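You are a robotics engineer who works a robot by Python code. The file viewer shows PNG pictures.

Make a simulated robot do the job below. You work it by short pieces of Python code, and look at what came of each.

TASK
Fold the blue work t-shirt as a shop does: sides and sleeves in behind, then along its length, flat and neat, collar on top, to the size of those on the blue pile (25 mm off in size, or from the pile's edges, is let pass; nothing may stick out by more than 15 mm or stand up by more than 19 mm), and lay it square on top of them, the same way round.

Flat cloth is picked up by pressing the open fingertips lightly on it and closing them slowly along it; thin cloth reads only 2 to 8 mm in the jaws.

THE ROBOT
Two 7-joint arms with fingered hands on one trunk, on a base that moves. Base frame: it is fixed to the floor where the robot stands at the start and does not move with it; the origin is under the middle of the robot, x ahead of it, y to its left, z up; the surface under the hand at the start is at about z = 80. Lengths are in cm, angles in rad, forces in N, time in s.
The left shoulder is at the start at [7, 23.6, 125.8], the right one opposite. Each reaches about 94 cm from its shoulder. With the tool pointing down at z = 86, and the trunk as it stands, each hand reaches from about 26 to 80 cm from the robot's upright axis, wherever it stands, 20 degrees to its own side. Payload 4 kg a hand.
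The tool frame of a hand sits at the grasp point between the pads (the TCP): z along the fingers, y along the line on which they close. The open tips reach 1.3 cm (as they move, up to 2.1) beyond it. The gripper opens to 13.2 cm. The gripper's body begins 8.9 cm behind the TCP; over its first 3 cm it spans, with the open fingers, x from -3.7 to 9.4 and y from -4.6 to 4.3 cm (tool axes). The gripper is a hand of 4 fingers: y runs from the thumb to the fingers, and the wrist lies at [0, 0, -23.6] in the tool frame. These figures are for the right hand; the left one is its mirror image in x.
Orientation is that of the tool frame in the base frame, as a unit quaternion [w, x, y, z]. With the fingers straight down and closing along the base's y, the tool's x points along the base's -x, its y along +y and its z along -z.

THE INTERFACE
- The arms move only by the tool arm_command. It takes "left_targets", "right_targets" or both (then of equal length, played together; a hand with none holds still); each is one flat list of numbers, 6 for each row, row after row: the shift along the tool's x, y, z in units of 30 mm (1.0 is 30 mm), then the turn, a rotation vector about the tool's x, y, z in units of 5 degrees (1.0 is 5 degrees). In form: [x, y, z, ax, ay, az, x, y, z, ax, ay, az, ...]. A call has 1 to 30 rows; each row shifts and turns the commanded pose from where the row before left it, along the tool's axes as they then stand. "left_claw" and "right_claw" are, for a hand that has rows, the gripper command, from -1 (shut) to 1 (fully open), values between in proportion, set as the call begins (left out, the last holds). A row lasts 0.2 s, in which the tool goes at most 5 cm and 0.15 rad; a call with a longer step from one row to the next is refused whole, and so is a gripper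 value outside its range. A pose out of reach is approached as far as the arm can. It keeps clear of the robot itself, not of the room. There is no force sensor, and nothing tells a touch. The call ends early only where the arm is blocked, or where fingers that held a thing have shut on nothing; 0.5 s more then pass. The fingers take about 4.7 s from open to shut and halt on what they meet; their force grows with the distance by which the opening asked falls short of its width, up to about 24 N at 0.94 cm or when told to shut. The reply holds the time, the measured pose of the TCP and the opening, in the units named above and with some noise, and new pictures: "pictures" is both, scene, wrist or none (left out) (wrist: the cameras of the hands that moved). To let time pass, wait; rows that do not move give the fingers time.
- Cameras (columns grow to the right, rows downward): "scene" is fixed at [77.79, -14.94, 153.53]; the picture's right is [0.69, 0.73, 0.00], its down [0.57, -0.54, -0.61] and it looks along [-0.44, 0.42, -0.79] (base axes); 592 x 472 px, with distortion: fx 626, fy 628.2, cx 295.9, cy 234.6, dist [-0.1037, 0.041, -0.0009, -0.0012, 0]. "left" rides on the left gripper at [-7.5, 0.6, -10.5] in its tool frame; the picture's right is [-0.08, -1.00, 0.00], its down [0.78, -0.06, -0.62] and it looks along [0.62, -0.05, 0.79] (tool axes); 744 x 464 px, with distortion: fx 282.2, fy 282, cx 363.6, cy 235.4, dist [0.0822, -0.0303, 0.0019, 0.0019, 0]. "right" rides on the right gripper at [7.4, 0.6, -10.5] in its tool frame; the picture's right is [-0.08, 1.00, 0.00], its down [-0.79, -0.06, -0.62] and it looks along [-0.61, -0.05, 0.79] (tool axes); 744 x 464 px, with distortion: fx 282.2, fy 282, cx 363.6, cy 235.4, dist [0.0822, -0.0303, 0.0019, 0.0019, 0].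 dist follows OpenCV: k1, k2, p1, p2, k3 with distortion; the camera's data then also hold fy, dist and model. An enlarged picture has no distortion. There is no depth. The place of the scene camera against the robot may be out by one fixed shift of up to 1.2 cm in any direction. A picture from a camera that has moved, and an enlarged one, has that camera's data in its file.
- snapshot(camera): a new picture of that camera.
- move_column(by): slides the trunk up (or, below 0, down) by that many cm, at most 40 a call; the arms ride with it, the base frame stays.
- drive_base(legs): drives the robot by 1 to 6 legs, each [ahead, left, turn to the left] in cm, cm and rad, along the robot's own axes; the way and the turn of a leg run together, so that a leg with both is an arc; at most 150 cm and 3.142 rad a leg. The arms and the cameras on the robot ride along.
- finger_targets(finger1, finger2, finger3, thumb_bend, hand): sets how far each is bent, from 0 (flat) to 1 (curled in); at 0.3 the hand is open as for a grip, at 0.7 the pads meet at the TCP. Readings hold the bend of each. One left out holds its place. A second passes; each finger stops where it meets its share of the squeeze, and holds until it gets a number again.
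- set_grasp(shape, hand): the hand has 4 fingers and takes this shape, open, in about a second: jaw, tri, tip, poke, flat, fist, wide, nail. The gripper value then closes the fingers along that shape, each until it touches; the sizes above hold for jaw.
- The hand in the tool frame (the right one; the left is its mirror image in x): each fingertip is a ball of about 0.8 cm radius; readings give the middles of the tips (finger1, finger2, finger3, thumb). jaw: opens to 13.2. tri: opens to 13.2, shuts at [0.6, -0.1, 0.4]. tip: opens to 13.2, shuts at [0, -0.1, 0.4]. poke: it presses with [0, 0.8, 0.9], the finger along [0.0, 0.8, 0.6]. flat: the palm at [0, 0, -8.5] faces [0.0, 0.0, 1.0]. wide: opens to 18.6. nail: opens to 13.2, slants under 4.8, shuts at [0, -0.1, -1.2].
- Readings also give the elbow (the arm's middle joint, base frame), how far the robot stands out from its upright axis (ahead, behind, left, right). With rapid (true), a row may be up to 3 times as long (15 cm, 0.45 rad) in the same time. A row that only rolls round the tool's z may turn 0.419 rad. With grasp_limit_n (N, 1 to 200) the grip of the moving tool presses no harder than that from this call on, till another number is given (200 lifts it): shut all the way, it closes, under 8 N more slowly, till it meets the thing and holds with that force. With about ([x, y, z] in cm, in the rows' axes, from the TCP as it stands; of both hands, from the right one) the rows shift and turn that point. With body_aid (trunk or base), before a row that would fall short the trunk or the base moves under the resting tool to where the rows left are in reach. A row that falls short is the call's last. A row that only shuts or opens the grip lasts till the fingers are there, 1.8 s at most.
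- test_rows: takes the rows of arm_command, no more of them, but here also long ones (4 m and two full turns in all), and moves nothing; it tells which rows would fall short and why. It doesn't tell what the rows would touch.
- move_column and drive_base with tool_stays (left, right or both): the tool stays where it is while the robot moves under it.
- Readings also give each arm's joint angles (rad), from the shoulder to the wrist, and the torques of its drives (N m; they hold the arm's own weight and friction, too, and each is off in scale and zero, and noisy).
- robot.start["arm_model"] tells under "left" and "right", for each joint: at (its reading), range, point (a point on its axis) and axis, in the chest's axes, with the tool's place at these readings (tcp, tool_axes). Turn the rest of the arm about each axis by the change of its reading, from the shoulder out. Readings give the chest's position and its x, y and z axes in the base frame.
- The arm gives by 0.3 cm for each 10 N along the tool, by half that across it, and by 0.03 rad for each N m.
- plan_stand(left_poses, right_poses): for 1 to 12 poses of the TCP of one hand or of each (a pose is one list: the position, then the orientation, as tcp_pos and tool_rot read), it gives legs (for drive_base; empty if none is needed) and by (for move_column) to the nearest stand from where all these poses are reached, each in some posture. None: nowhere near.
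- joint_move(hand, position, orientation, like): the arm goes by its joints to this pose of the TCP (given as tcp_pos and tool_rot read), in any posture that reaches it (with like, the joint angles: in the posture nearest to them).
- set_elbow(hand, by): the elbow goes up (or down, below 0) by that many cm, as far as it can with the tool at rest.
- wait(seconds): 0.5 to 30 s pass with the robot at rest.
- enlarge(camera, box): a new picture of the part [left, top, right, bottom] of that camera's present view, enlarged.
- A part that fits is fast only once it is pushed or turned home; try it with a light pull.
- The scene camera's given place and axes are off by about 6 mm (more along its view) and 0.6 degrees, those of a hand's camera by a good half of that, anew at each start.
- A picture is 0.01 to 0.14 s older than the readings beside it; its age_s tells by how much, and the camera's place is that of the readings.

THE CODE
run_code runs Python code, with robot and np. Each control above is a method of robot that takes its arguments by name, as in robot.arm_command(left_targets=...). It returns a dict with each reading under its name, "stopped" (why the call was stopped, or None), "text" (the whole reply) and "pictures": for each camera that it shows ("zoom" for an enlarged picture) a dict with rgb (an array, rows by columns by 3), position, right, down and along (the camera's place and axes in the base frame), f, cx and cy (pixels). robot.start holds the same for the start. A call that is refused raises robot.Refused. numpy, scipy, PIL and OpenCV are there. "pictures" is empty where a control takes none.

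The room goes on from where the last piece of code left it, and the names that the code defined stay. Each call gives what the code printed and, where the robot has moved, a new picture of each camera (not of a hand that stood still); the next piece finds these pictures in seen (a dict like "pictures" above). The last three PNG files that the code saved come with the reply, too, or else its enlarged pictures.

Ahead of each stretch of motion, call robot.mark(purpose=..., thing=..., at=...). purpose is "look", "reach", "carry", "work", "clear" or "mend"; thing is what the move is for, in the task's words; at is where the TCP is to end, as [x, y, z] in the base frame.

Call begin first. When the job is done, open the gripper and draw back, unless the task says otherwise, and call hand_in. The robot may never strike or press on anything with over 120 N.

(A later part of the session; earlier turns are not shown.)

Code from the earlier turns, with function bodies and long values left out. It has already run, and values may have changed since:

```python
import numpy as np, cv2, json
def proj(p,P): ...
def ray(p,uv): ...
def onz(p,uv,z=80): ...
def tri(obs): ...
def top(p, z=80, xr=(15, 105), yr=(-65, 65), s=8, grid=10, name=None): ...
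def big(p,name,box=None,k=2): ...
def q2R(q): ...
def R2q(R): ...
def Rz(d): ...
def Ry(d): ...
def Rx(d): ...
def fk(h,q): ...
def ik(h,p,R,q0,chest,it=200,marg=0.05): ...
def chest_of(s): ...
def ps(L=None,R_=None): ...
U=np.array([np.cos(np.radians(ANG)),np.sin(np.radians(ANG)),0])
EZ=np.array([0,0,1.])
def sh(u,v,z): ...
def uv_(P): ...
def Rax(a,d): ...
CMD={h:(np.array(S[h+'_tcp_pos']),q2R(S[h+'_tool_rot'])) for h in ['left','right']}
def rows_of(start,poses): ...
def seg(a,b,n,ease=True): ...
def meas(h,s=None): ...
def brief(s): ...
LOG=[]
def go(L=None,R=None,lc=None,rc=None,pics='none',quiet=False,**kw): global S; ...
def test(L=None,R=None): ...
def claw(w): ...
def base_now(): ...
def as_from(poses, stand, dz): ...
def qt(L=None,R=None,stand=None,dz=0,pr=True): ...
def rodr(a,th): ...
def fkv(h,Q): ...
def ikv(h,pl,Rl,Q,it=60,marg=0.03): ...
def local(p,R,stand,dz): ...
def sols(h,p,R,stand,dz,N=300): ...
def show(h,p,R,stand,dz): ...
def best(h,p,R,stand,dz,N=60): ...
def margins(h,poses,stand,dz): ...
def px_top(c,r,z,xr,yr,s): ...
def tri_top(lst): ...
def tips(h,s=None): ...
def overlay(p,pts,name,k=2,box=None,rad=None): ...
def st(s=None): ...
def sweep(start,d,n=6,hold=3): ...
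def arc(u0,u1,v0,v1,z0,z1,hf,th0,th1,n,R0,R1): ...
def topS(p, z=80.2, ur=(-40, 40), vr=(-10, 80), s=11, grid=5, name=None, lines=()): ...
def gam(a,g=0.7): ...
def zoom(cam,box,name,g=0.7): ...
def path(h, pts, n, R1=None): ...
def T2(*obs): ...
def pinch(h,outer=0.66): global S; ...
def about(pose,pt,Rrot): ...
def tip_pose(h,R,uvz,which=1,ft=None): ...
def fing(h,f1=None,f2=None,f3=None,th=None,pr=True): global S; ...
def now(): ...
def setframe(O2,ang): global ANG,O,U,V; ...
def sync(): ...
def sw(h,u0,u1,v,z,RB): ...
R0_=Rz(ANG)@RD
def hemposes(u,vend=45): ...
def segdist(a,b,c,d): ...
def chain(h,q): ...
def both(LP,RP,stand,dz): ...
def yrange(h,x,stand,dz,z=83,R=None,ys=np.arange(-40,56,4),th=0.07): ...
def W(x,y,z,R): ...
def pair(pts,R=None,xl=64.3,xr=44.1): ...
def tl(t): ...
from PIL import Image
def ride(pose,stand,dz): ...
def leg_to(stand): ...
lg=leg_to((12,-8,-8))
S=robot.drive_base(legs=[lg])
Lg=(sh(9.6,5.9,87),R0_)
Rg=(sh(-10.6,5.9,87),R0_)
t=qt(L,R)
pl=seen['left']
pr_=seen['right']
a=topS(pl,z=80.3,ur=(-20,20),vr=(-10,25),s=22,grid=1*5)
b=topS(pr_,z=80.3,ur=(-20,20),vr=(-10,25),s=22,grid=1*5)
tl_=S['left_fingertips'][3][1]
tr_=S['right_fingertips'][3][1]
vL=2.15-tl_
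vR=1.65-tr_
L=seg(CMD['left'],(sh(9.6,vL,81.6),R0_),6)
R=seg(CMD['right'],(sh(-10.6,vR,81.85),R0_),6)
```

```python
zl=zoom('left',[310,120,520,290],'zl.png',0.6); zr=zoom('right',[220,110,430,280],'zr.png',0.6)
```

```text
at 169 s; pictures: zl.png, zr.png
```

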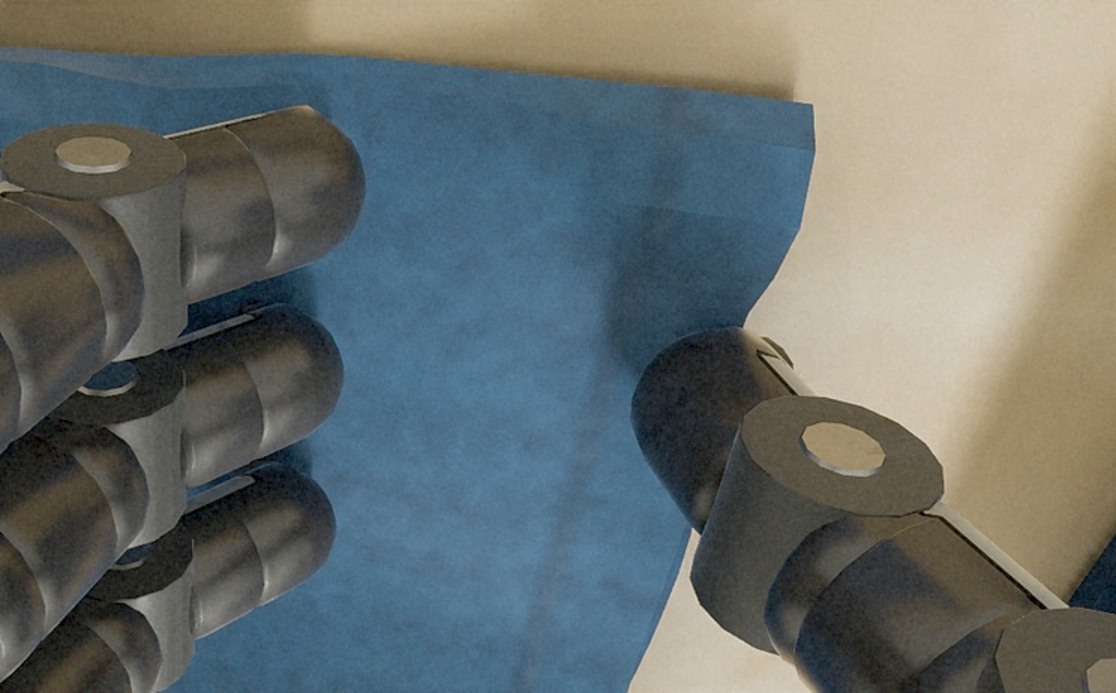

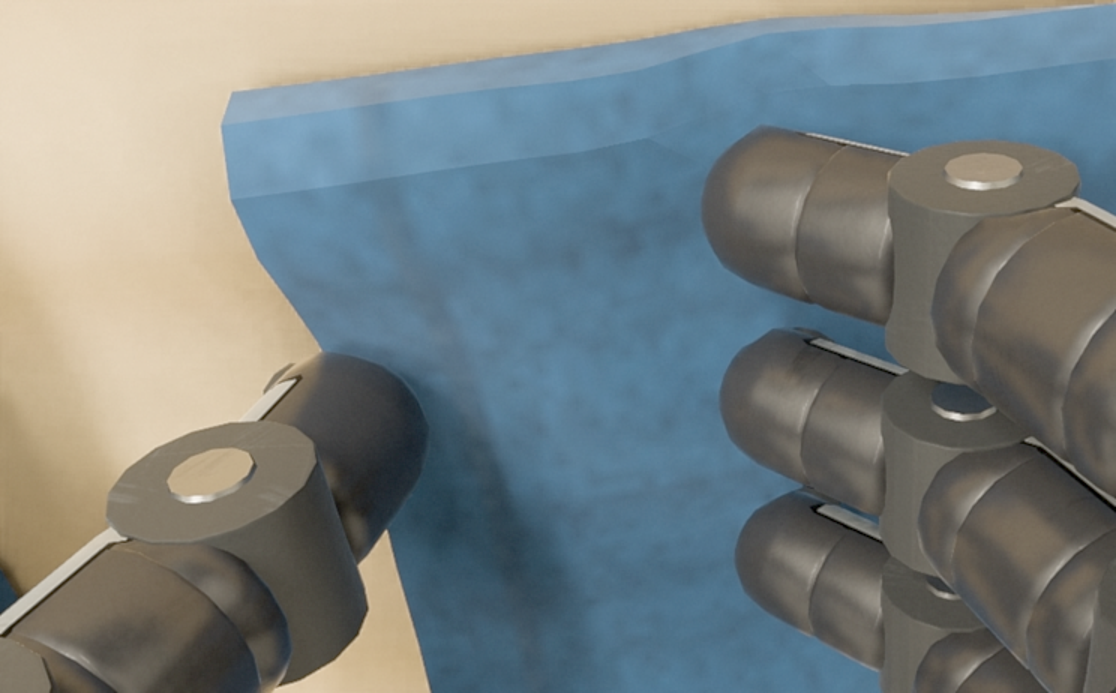

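```python
from PIL import ImageDraw
for h,z,nm in [('left',zl,'zl.png'),('right',zr,'zr.png')]:
    T=tips(h); I=Image.open(nm); d=ImageDraw.Draw(I)
    for t in T:
        for dzz,c in [(0,'yellow'),(-0.8,'red')]:
            u=(proj(z,t+dzz*EZ)+.5)*1.5-.5; d.ellipse([u[0]-4,u[1]-4,u[0]+4,u[1]+4],fill=c)
    I.save(nm)
    zc=T[3][2]-0.8
    px=[(745,325),(690,530),(800,230),(630,690)] if h=='left' else [(322,350),(388,532),(260,260),(428,690)]
    print(h,'thumb',uv_(T[3]),[np.round(uv_(onz(z,(np.array(p)+.5)/1.5-.5,zc)),2) for p in px])
```

```text
left thumb [9.69 2.13] [array([[10.47,  1.7 ]]), array([[7.33, 1.54]]), array([[11.7 ,  1.44]]), array([[4.13, 1.63]])]
right thumb [-10.41   1.43] [array([[-11.54,   1.21]]), array([[-8.86,  1.31]]), array([[-12.68,   0.85]]), array([[-5.95,  1.16]])]
at 169 s; pictures: zl.png, zr.png
```

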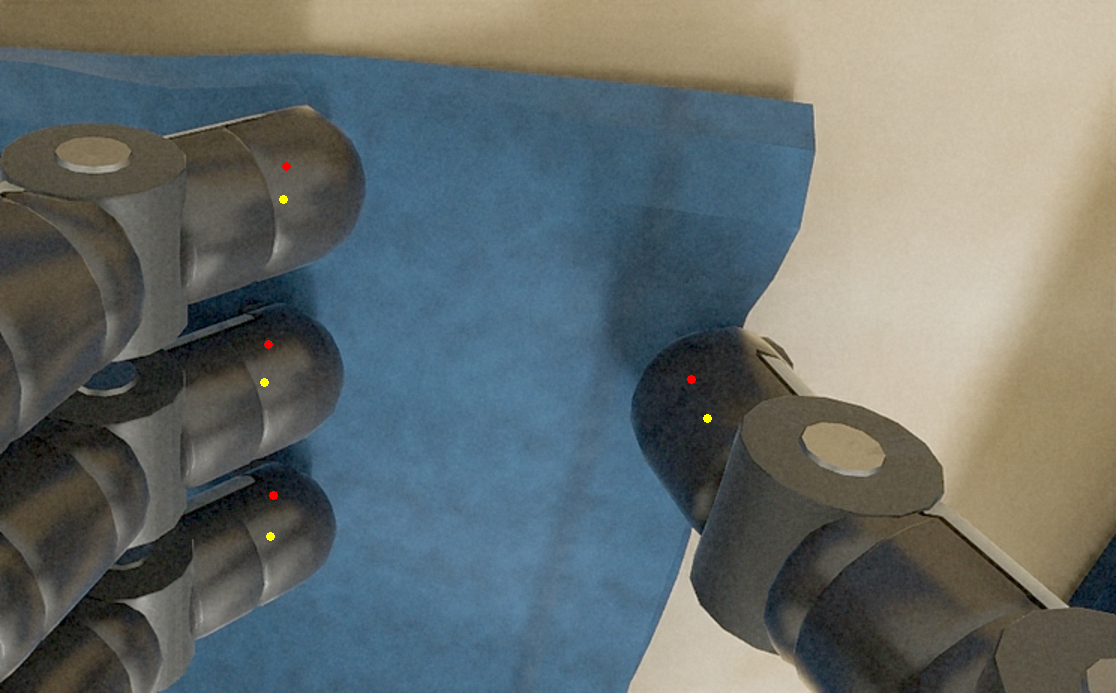

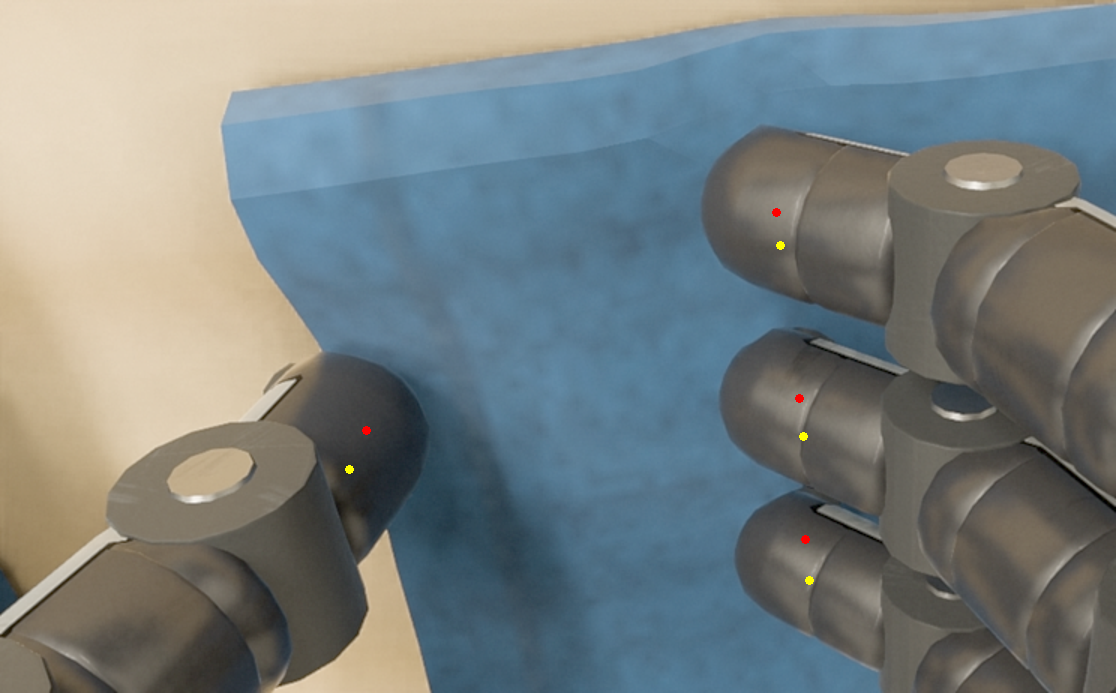

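```python
L=[(CMD['left'][0]-0.22*EZ,R0_)]; R=[(CMD['right'][0]-0.2*EZ,R0_)]
go(L,R,quiet=True); st()
fing('left',None,None,None,0.70); fing('right',None,None,None,0.70); st()
zl=zoom('left',[280,100,520,310],'zl.png',0.6); zr=zoom('right',[220,100,460,310],'zr.png',0.6)
```

```text
left cmd z 81.38 z 81.65 tips z [81.16 81.13 81.17 81.3 ] ft [ 0.87  0.48  0.99  0.52  0.85  0.48 -4.07  0.36] w 4.03 tq [25.46, -3.17, 4.09, -0.07, 0.41, -0.1, -0.01]
right cmd z 81.65 z 81.88 tips z [81.46 81.33 81.43 81.61] ft [ 0.93  0.43  0.97  0.55  0.88  0.45 -4.15  0.25] w 4.01 tq [12.81, -3.0, 4.8, 3.49, 0.06, 0.14, 0.01]
left t 170.5 [0.69, 0.68, 0.69, 0.68] [[-2.3, 0.99, 0.56], [0.13, 1.17, 0.56], [2.32, 0.91, 0.56], [0.03, -1.4, 0.53]] None
right t 171.5 [0.69, 0.69, 0.69, 0.68] [[2.24, 0.99, 0.47], [-0.03, 1.01, 0.47], [-2.28, 0.98, 0.52], [0.0, -1.43, 0.5]] None
left cmd z 81.38 z 81.72 tips z [81.15 81.15 81.15 81.2 ] ft [ 0.99  0.56  1.17  0.56  0.91  0.56 -1.4   0.53] w 1.85 tq [24.01, -1.31, 2.87, 0.19, -0.65, -0.14, 0.01]
right cmd z 81.65 z 81.93 tips z [81.47 81.46 81.41 81.43] ft [ 0.99  0.47  1.01  0.47  0.98  0.52 -1.43  0.5 ] w 1.91 tq [13.51, -2.24, 5.37, 2.94, 0.31, 0.05, 0.02]
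at 172 s; pictures: scene, right, left, zl.png, zr.png
```

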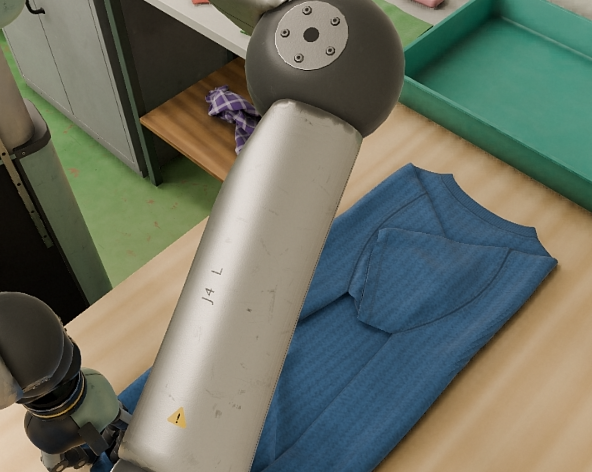

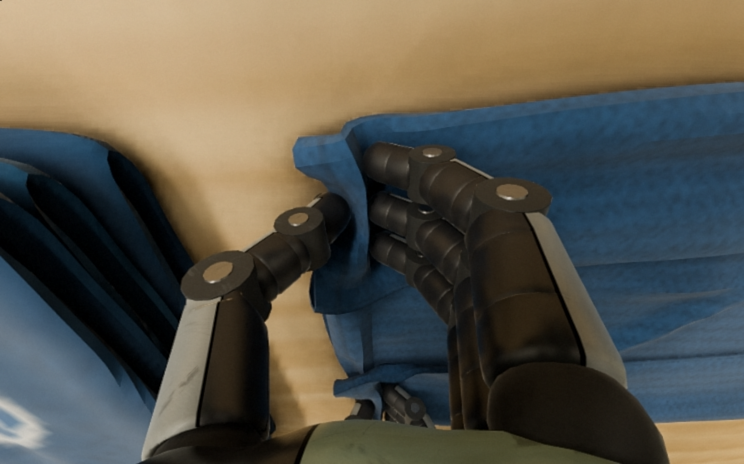

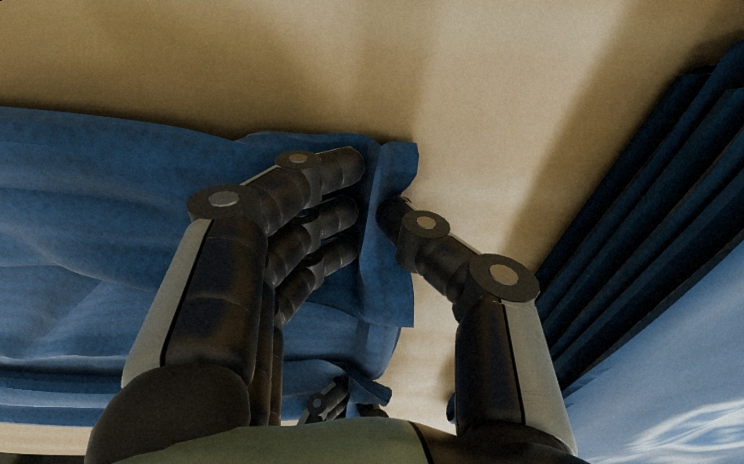

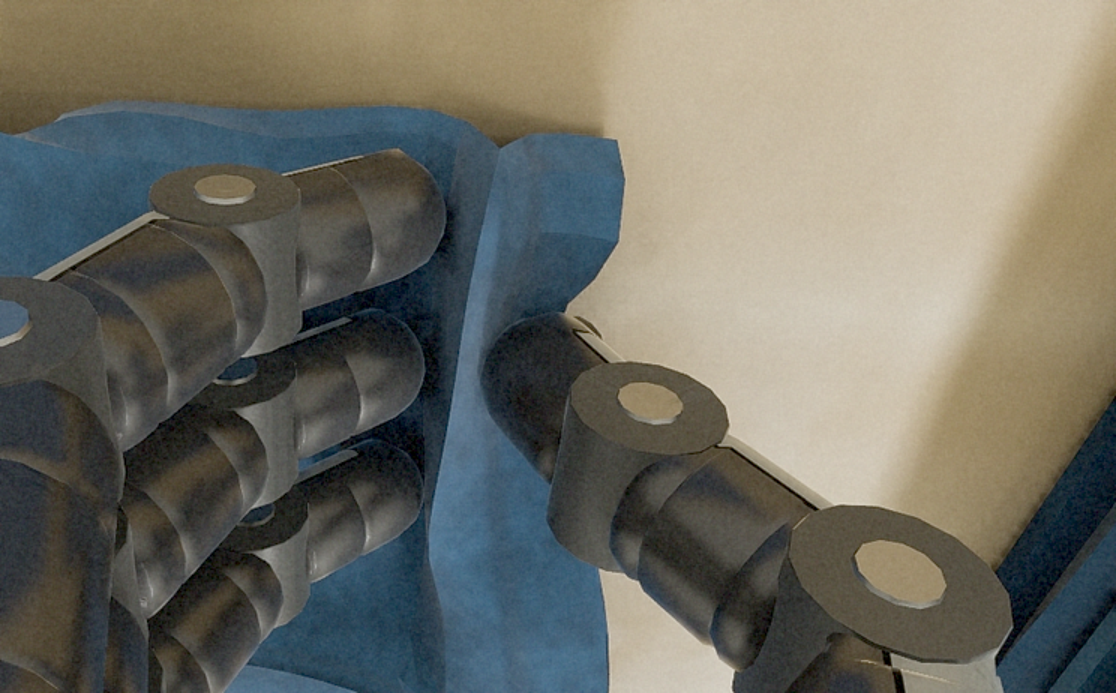

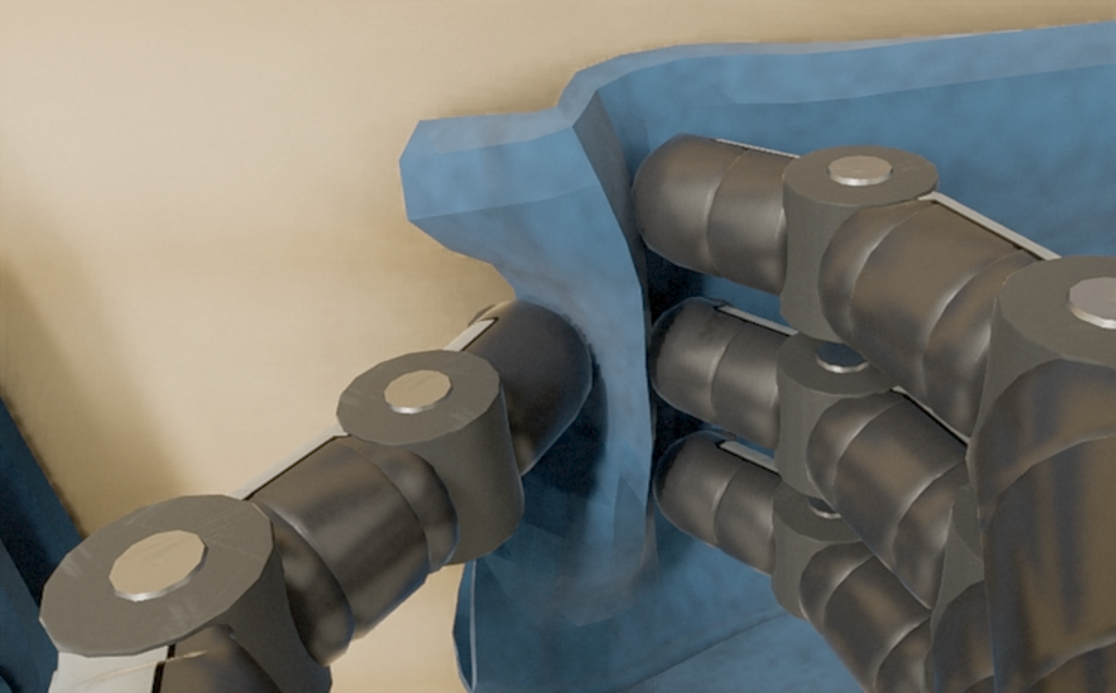

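```python
fing('left',0.68,0.74,0.68,0.74); fing('right',0.68,0.74,0.68,0.74); st()
robot.mark(purpose='work',thing='blue work t-shirt: fold the hem up to the collar',at=[float(x) for x in sh(9.6,30,113)])
L=seg(CMD['left'],(sh(9.6,5.8,88),R0_),6); R=seg(CMD['right'],(sh(-10.5,5.3,88.25),R0_),6)
go(L,R); st()
```

```text
left t 172.5 [0.68, 0.69, 0.68, 0.68] [[-2.36, 1.08, 0.49], [0.0, 0.97, 0.38], [2.26, 1.09, 0.46], [0.03, -1.24, 0.25]] None
right t 173.4 [0.68, 0.7, 0.69, 0.69] [[2.24, 1.15, 0.52], [0.05, 1.0, 0.42], [-2.3, 1.09, 0.5], [-0.02, -1.08, 0.45]] None
left cmd z 81.38 z 81.68 tips z [81.19 81.3  81.22 81.43] ft [ 1.08  0.49  0.97  0.38  1.09  0.46 -1.24  0.25] w 1.73 tq [24.92, -1.01, 3.19, 0.24, -0.65, -0.1, 0.03]
right cmd z 81.65 z 81.91 tips z [81.4  81.49 81.41 81.46] ft [ 1.15  0.52  1.    0.42  1.09  0.5  -1.08  0.45] w 1.76 tq [13.07, -2.82, 5.52, 3.5, 0.4, -0.15, 0.05]
t 175.2 stopped None base [12.13, -7.88, -0.137] chest z 138.73
  left [ 64.25 -13.92  87.95] err [ 0.11  0.07 -0.05] rot err [-0.1  0.2 -0.2] w 1.75 bend [0.68, 0.69, 0.68, 0.68]
     q [1.4, 0.096, -1.962, 1.279, -1.131, -0.049, -1.778] tq [28.97, -2.92, 5.91, 0.4, 0.0, 0.05, 0.08] elb [56.01, 10.38, 131.69]
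  right [ 44.19 -15.09  88.14] err [ 0.13 -0.07 -0.11] rot err [-0.1 -0.   0.1] w 1.76 bend [0.68, 0.7, 0.68, 0.69]
     q [1.314, 0.223, -1.97, 1.96, -1.239, -0.405, 1.557] tq [15.7, -2.14, 7.72, 3.91, -0.11, -0.05, 0.03] elb [47.79, -41.39, 128.8]
left cmd z 88.00 z 87.95 tips z [87.45 87.57 87.34 87.61] ft [ 1.08  0.49  0.97  0.38  1.2   0.62 -1.14  0.34] w 1.75 tq [28.97, -2.92, 5.91, 0.4, 0.0, 0.05, 0.08]
right cmd z 88.25 z 88.14 tips z [87.62 87.69 87.64 87.69] ft [ 1.15  0.52  0.85  0.45  1.09  0.5  -1.08  0.45] w 1.76 tq [15.7, -2.14, 7.72, 3.91, -0.11, -0.05, 0.03]
at 175 s; pictures: scene, right, left
```

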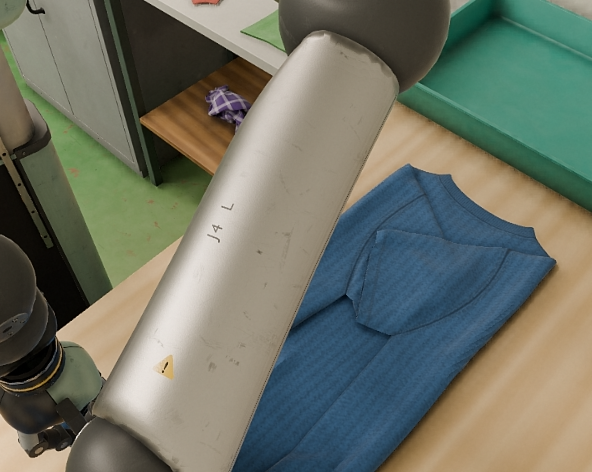

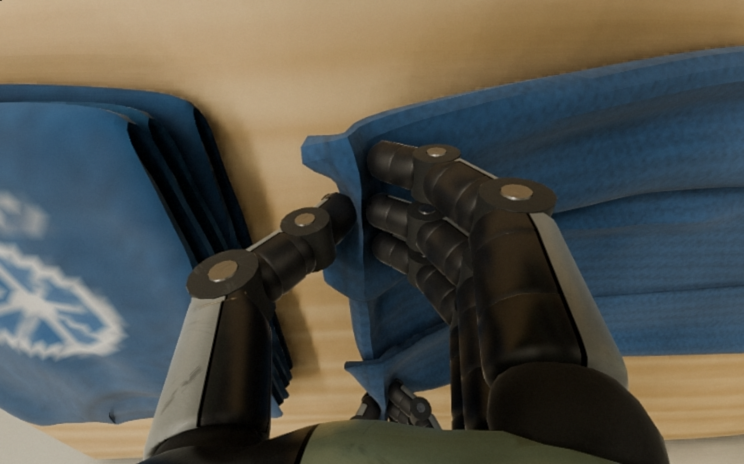

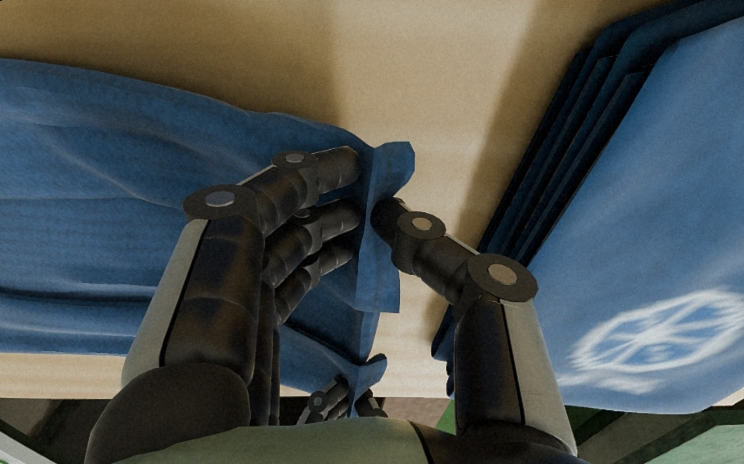

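```python
L=path('left',[(9.6,3.0,100),(9.6,0.0,113)],16); R=path('right',[(-10.5,2.5,100.25),(-10.5,-0.5,113.25)],16)
t=qt(L,R)
if 'every row' in t:
    go(L,R)
    ps_=robot.snapshot(camera='scene')['pictures']['scene']
    topS(ps_,z=80.3,ur=(-30,30),vr=(0,75),s=14,name='cur_top.png')
```

```text
(np.float64(12.13), np.float64(-7.88), np.float64(-7.849521793292279)) 0 every row is in reach
t 179.8 stopped None base [12.13, -7.88, -0.137] chest z 138.66
  left [ 64.27 -19.78 113.02] err [-0.03  0.01  0.02] rot err [-0.2  0.2 -0.2] w 1.75 bend [0.68, 0.69, 0.68, 0.68]
     q [1.984, -0.016, -1.986, 1.442, -1.201, 0.463, -1.524] tq [28.83, 3.97, 5.58, -4.08, -0.1, 0.01, 0.01] elb [53.57, 6.89, 151.49]
  right [ 44.26 -20.75 113.25] err [0.04 0.07 0.  ] rot err [0.  0.  0.2] w 1.75 bend [0.68, 0.7, 0.68, 0.69]
     q [2.04, 0.442, -1.81, 2.414, -1.234, 0.253, 1.798] tq [14.26, -1.07, 6.78, -0.29, 0.01, -0.1, 0.01] elb [43.3, -48.01, 152.82]
at 180 s; pictures: scene, right, left, cur_top.png
```

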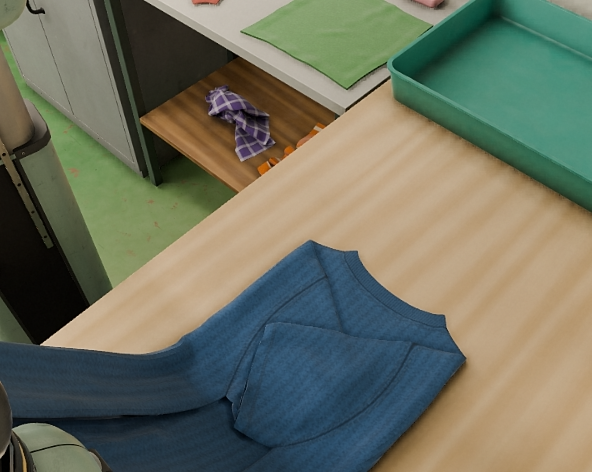

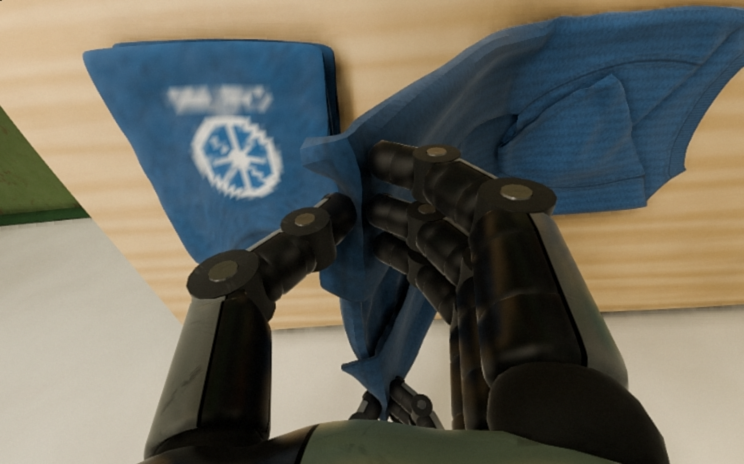

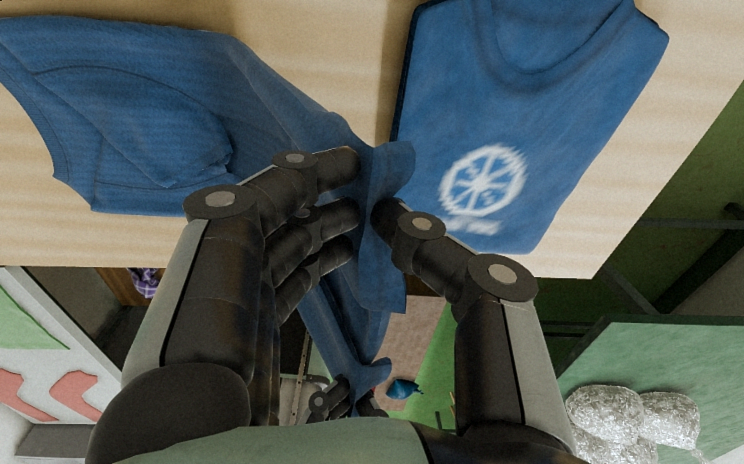

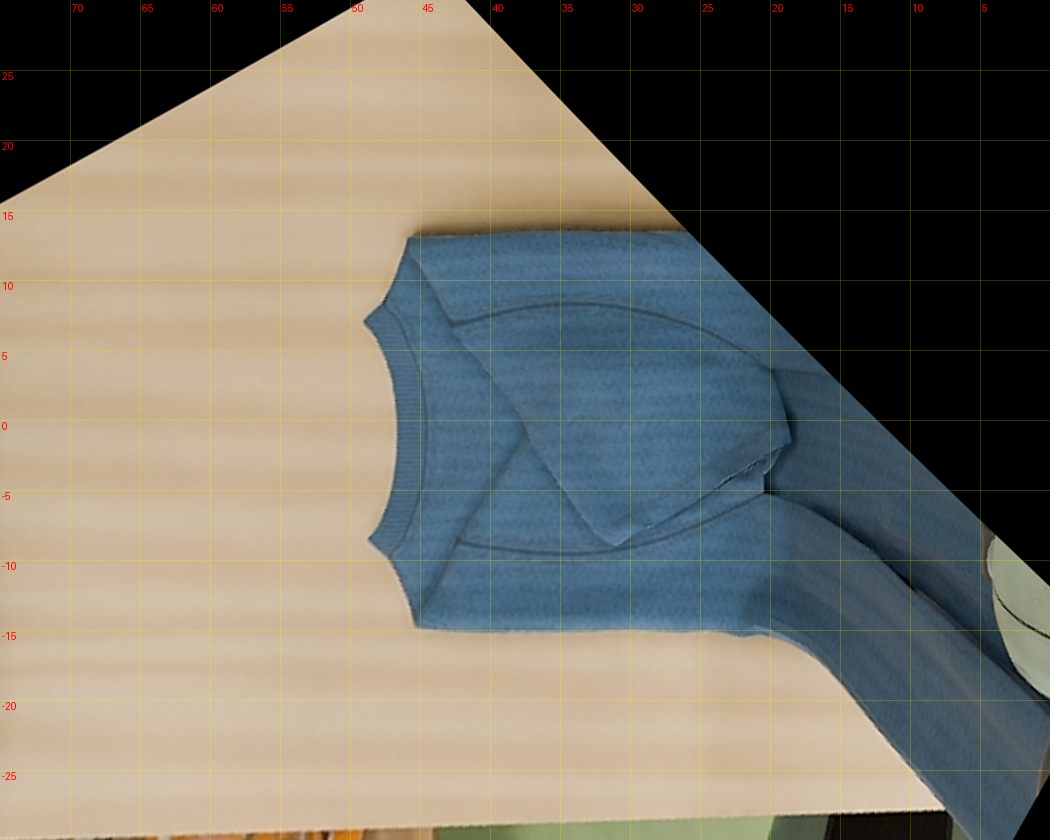

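```python
zl=zoom('left',[0,0,460,440],'zl.png',0.6); zr=zoom('right',[290,0,744,440],'zr.png',0.6); zs=zoom('scene',[0,220,330,472],'zs.png',0.7)
```

```text
at 180 s; pictures: zl.png, zr.png, zs.png
```

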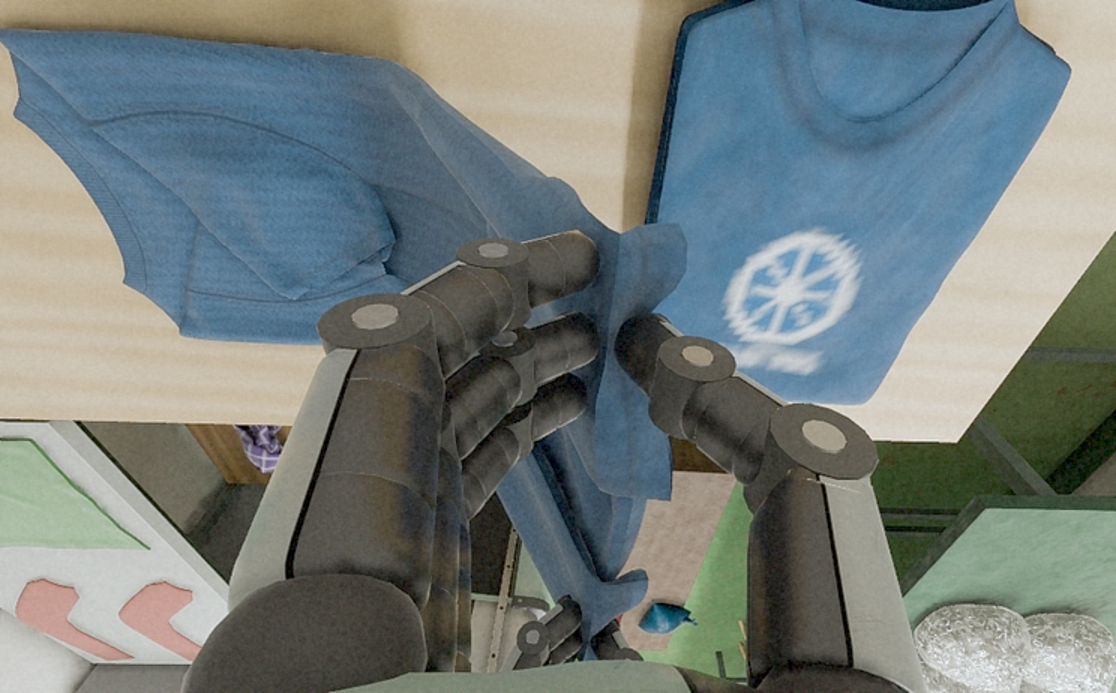

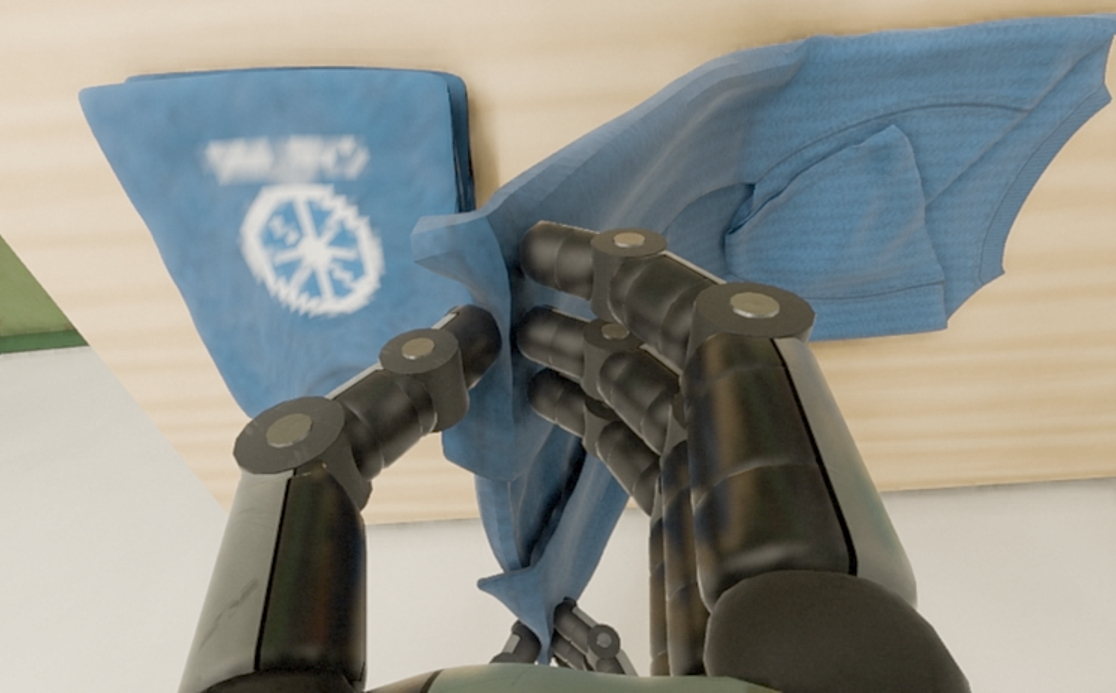

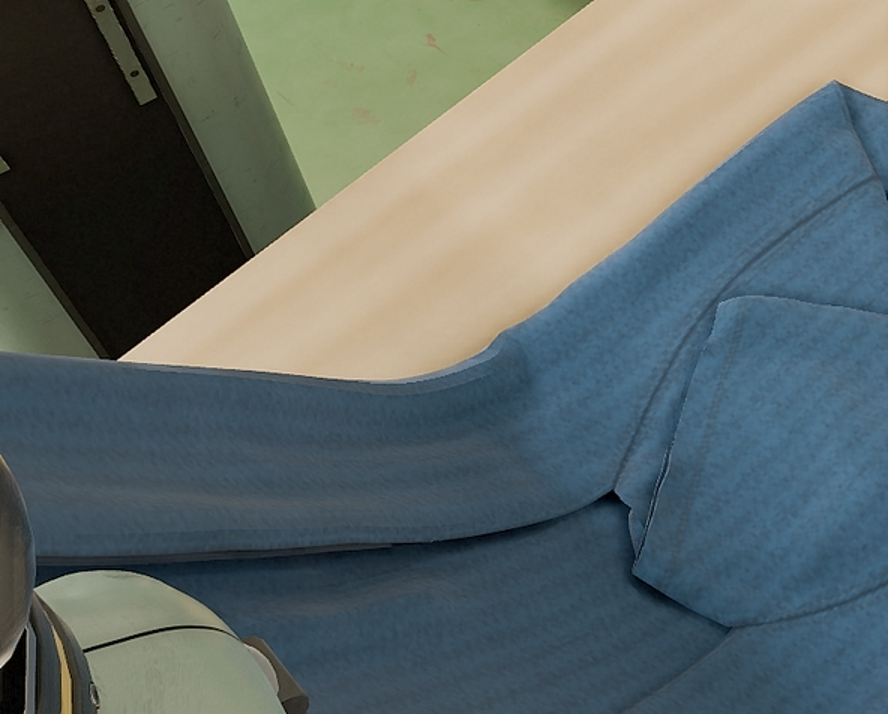

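```python
def PP(v,h,tilt=0,du=-0.3):
    R=Rax(U,tilt)@R0_
    return (sh(9.6+du,v,80.65+h),R),(sh(-10.5+du,v,80.9+h),R)
print(Rax(U,-20)@R0_[:,2])
pts=[(12.5,29.2),(22,26.5),(30,20.5),(36,12),(40.3,3),(46,3)]
for stand in [(8,-2,18),(13,-9,22),(10,-4,20),(10,-4,12),(7,0,12),(7,0,22),(12,-6,28),(6,2,15),(3,5,10)]:
  for dz in [6,13]:
    LP=[PP(v,h)[0] for v,h in pts]; RP=[PP(v,h)[1] for v,h in pts]
    m=both(LP,RP,stand,dz); print(stand,dz,np.round(m[:,0],2),np.round(m[:,1],2),np.round(m[:,2],0))
```

```text
[ 0.01 -0.34 -0.94]
(8, -2, 18) 6 [-1.    0.11  0.29  0.37  0.43  0.33] [-1.    0.16  0.39  0.36  0.26  0.13] [-1. 13. 13. 13. 12. 11.]
(8, -2, 18) 13 [-1.    0.12  0.29  0.38  0.39  0.37] [-1.    0.19  0.44  0.35  0.26  0.13] [-1. 13. 13. 12. 11. 10.]
(13, -9, 22) 6 [0.06 0.29 0.42 0.39 0.39 0.43] [-1.    0.2   0.36  0.23  0.14  0.  ] [-1. 14. 14. 13. 12. 17.]
(13, -9, 22) 13 [0.06 0.29 0.37 0.34 0.43 0.41] [-1.    0.23  0.34  0.23  0.14  0.  ] [-1. 14. 14. 13. 11. 18.]
(10, -4, 20) 6 [-1.    0.17  0.34  0.41  0.42  0.42] [-1.    0.14  0.39  0.33  0.24  0.11] [-1. 14. 14. 13. 12. 11.]
(10, -4, 20) 13 [-1.    0.17  0.32  0.42  0.43  0.46] [-1.    0.17  0.44  0.32  0.24  0.09] [-1. 14. 13. 13. 18. 10.]
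(10, -4, 12) 6 [0.11 0.34 0.4  0.4  0.42 0.27] [ 0.02  0.25  0.36  0.2   0.11 -1.  ] [15. 15. 15. 15. 13. -1.]
(10, -4, 12) 13 [0.12 0.35 0.36 0.43 0.39 0.46] [0.03 0.27 0.27 0.21 0.12 0.  ] [15. 15. 15. 14. 12. 19.]
(7, 0, 12) 6 [-1.    0.2   0.38  0.4   0.42  0.44] [0.03 0.22 0.43 0.32 0.22 0.08] [-1. 14. 14. 14. 13. 12.]
(7, 0, 12) 13 [-1.    0.19  0.37  0.43  0.46  0.46] [0.04 0.24 0.39 0.29 0.23 0.08] [-1. 14. 14. 14. 12. 11.]
(7, 0, 22) 6 [-1.   -1.    0.13  0.25  0.29  0.38] [-1.    0.07  0.3   0.44  0.37  0.26] [-1. -1. 11. 11. 10.  9.]
(7, 0, 22) 13 [-1.   -1.    0.12  0.22  0.24  0.27] [-1.    0.11  0.37  0.44  0.37  0.24] [-1. -1. 11. 10.  7.  8.]
(12, -6, 28) 6 [-1.    0.07  0.24  0.29  0.37  0.41] [-1.    0.04  0.31  0.36  0.29  0.19] [-1. 13. 12. 11. 10.  9.]
(12, -6, 28) 13 [-1.    0.06  0.21  0.31  0.31  0.33] [-1.    0.08  0.37  0.37  0.31  0.18] [-1. 12. 12. 11.  9.  4.]
(6, 2, 15) 6 [-1.    0.02  0.24  0.36  0.35  0.39] [-1.    0.15  0.36  0.4   0.31  0.18] [-1. 12. 13. 13. 12. 11.]
(6, 2, 15) 13 [-1.    0.03  0.24  0.32  0.35  0.43] [0.   0.18 0.43 0.39 0.3  0.19] [-1. 12. 13. 12. 10. 10.]
(3, 5, 10) 6 [-1.   -1.    0.21  0.35  0.41  0.4 ] [0.12 0.25 0.43 0.41 0.31 0.19] [-1. -1. 12. 12. 11. 11.]
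(3, 5, 10) 13 [-1.   -1.    0.23  0.33  0.32  0.43] [0.13 0.28 0.44 0.4  0.31 0.16] [-1. -1. 12. 12. 10. 10.]
at 180 s; pictures: none, as the robot has not moved
```

```python
def arc(pts,n,tilts=None):
    from scipy.interpolate import CubicSpline
    out=[]
    for h,k in [('left',0),('right',1)]:
        P=[PP(v,hh)[k][0] for v,hh in pts]
        R1=R0_ if tilts is None else Rax(U,tilts)@R0_
        out.append(path(h,[tuple(np.r_[uv_(p),p[2]]) for p in P],n,R1))
    return out
for end in [(20,27.6),(22,26.8),(24,25.8),(26,24.4)]:
    L,R=arc([(6,29.8),(12.5,29.2),end],16); qt(L,R)
    for stand in [(12,-8,-8),(11.5,-7,0),(11,-6,7),(10.5,-5,14),(10,-4,20)]:
        print('   ',stand,np.round(both(L[-1:],R[-1:],stand,13),2))
```

```text
(np.float64(12.13), np.float64(-7.88), np.float64(-7.849521793292279)) 0 every row is in reach
    (12, -8, -8) [[ 0.34  0.2  19.  ]]
    (11.5, -7, 0) [[ 0.39  0.34 17.88]]
    (11, -6, 7) [[ 0.38  0.31 16.51]]
    (10.5, -5, 14) [[ 0.29  0.21 14.86]]
    (10, -4, 20) [[ 0.11  0.11 13.35]]
(np.float64(12.13), np.float64(-7.88), np.float64(-7.849521793292279)) 0 every row is in reach
    (12, -8, -8) [[ 0.37  0.15 18.67]]
    (11.5, -7, 0) [[ 0.37  0.29 17.68]]
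    (11, -6, 7) [[ 0.42  0.37 16.48]]
    (10.5, -5, 14) [[ 0.33  0.27 14.8 ]]
    (10, -4, 20) [[ 0.17  0.17 13.68]]
(np.float64(12.13), np.float64(-7.88), np.float64(-7.849521793292279)) 0 every row is in reach
    (12, -8, -8) [[ 0.31  0.1  18.72]]
    (11.5, -7, 0) [[ 0.39  0.24 17.73]]
    (11, -6, 7) [[ 0.42  0.35 16.73]]
    (10.5, -5, 14) [[ 0.35  0.33 14.51]]
    (10, -4, 20) [[ 0.2   0.23 13.07]]
(np.float64(12.13), np.float64(-7.88), np.float64(-7.849521793292279)) 0 every row is in reach
    (12, -8, -8) [[ 0.35  0.04 18.06]]
    (11.5, -7, 0) [[ 0.36  0.19 17.71]]
    (11, -6, 7) [[ 0.38  0.32 16.71]]
    (10.5, -5, 14) [[ 0.4   0.39 14.84]]
    (10, -4, 20) [[ 0.25  0.29 13.37]]
at 180 s; pictures: scene
```

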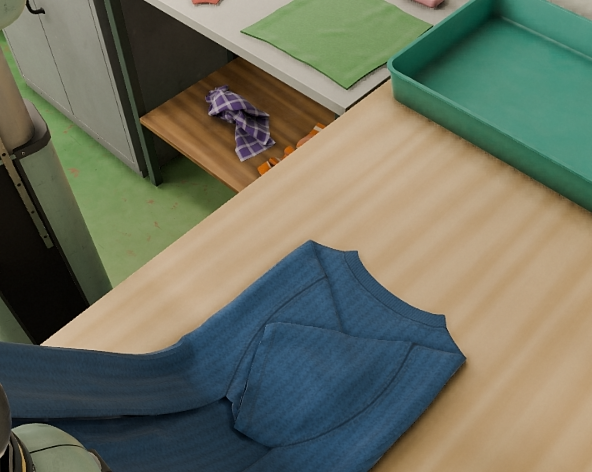

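```python
L,R=arc([(6,30.2),(12.5,29.6),(23,27.0)],16)
t=qt(L,R)
if 'every row' in t:
    go(L,R)
    ps_=robot.snapshot(camera='scene')['pictures']['scene']
    topS(ps_,z=80.3,ur=(-30,30),vr=(0,60),s=14,name='cur_top.png')
```

```text
(np.float64(12.13), np.float64(-7.88), np.float64(-7.849521793292279)) 0 every row is in reach
t 184.5 stopped None base [12.13, -7.88, -0.137] chest z 138.61
  left [ 63.45   3.25 107.63] err [ 0.06  0.06 -0.02] rot err [-0.1  0.2 -0.2] w 1.75 bend [0.68, 0.69, 0.68, 0.68]
     q [2.005, 0.581, -2.147, 1.944, -1.138, 0.22, -1.677] tq [25.38, -3.22, 6.31, -2.35, -0.13, 0.03, 0.03] elb [52.49, 27.5, 149.88]
  right [ 43.45   2.65 107.85] err [ 0.15 -0.02 -0.05] rot err [-0.1 -0.   0.1] w 1.75 bend [0.68, 0.7, 0.68, 0.69]
     q [1.901, -0.278, -1.772, 1.874, -1.199, 0.215, 1.995] tq [14.27, 2.64, 8.44, -0.26, 0.12, -0.04, 0.01] elb [48.1, -23.9, 148.59]
at 185 s; pictures: scene, right, left, cur_top.png
```

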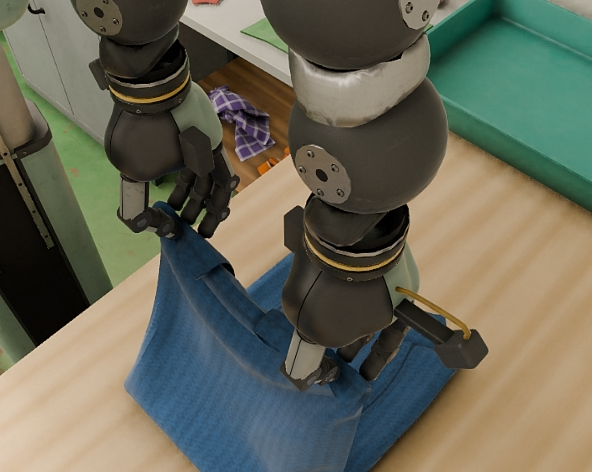

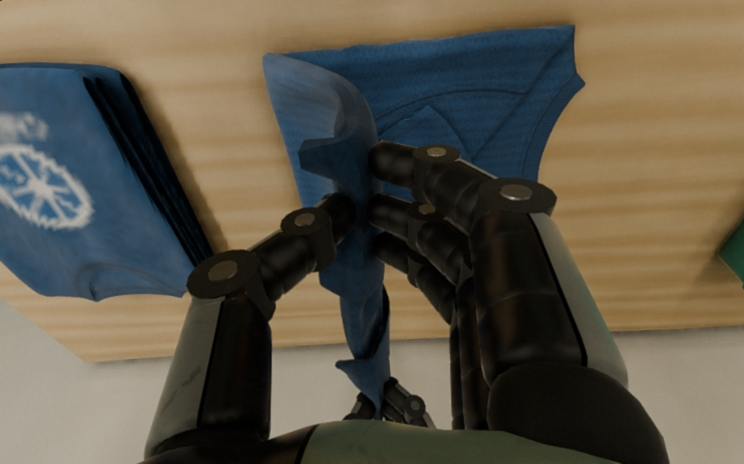

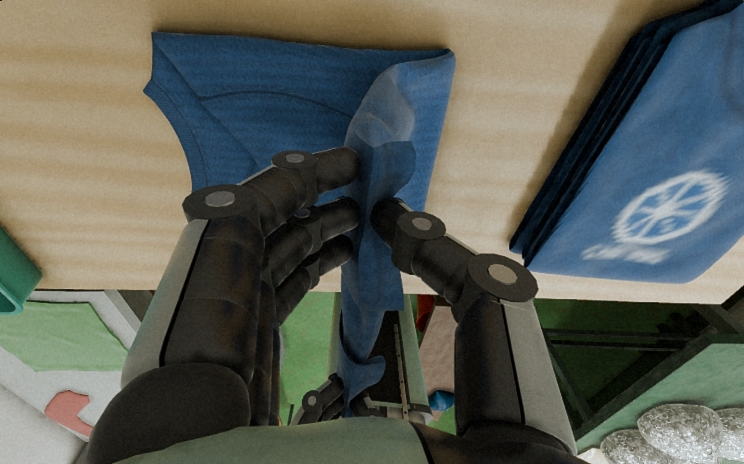

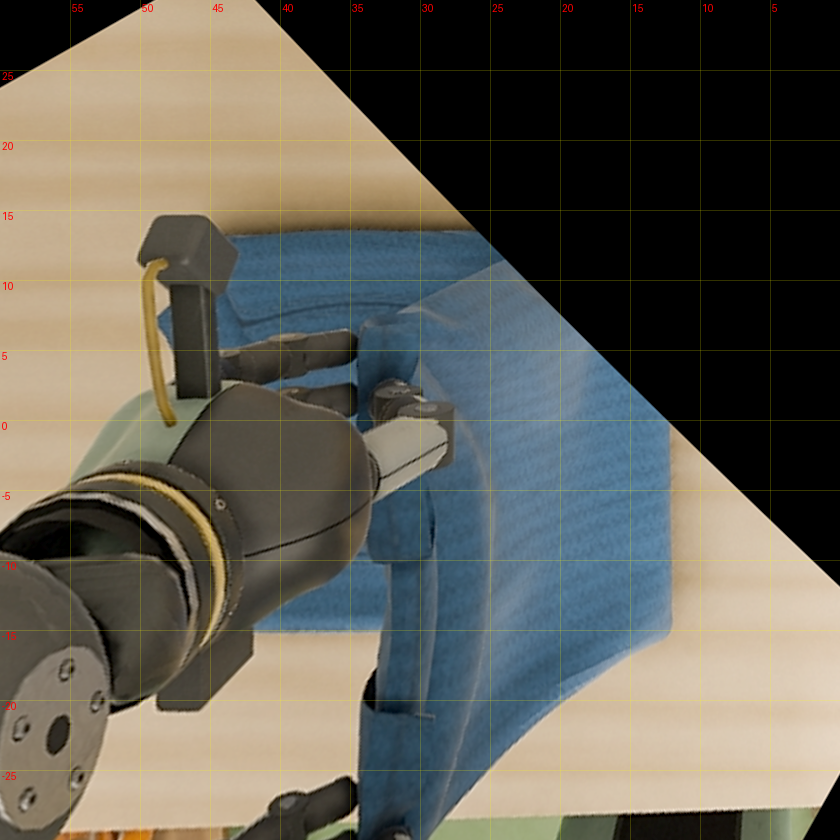

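```python
pl=robot.snapshot(camera='left')['pictures']['left']; pr_=robot.snapshot(camera='right')['pictures']['right']
a=topS(pl,z=80.5,ur=(-20,20),vr=(5,52),s=16)
b=topS(pr_,z=80.5,ur=(-20,20),vr=(5,52),s=16)
Image.fromarray(np.hstack([a,b])).save('hem.png')
zl=zoom('left',[120,10,480,250],'zl.png',0.6); zr=zoom('right',[240,10,600,250],'zr.png',0.6)
```

```text
at 185 s; pictures: hem.png, zl.png, zr.png
```

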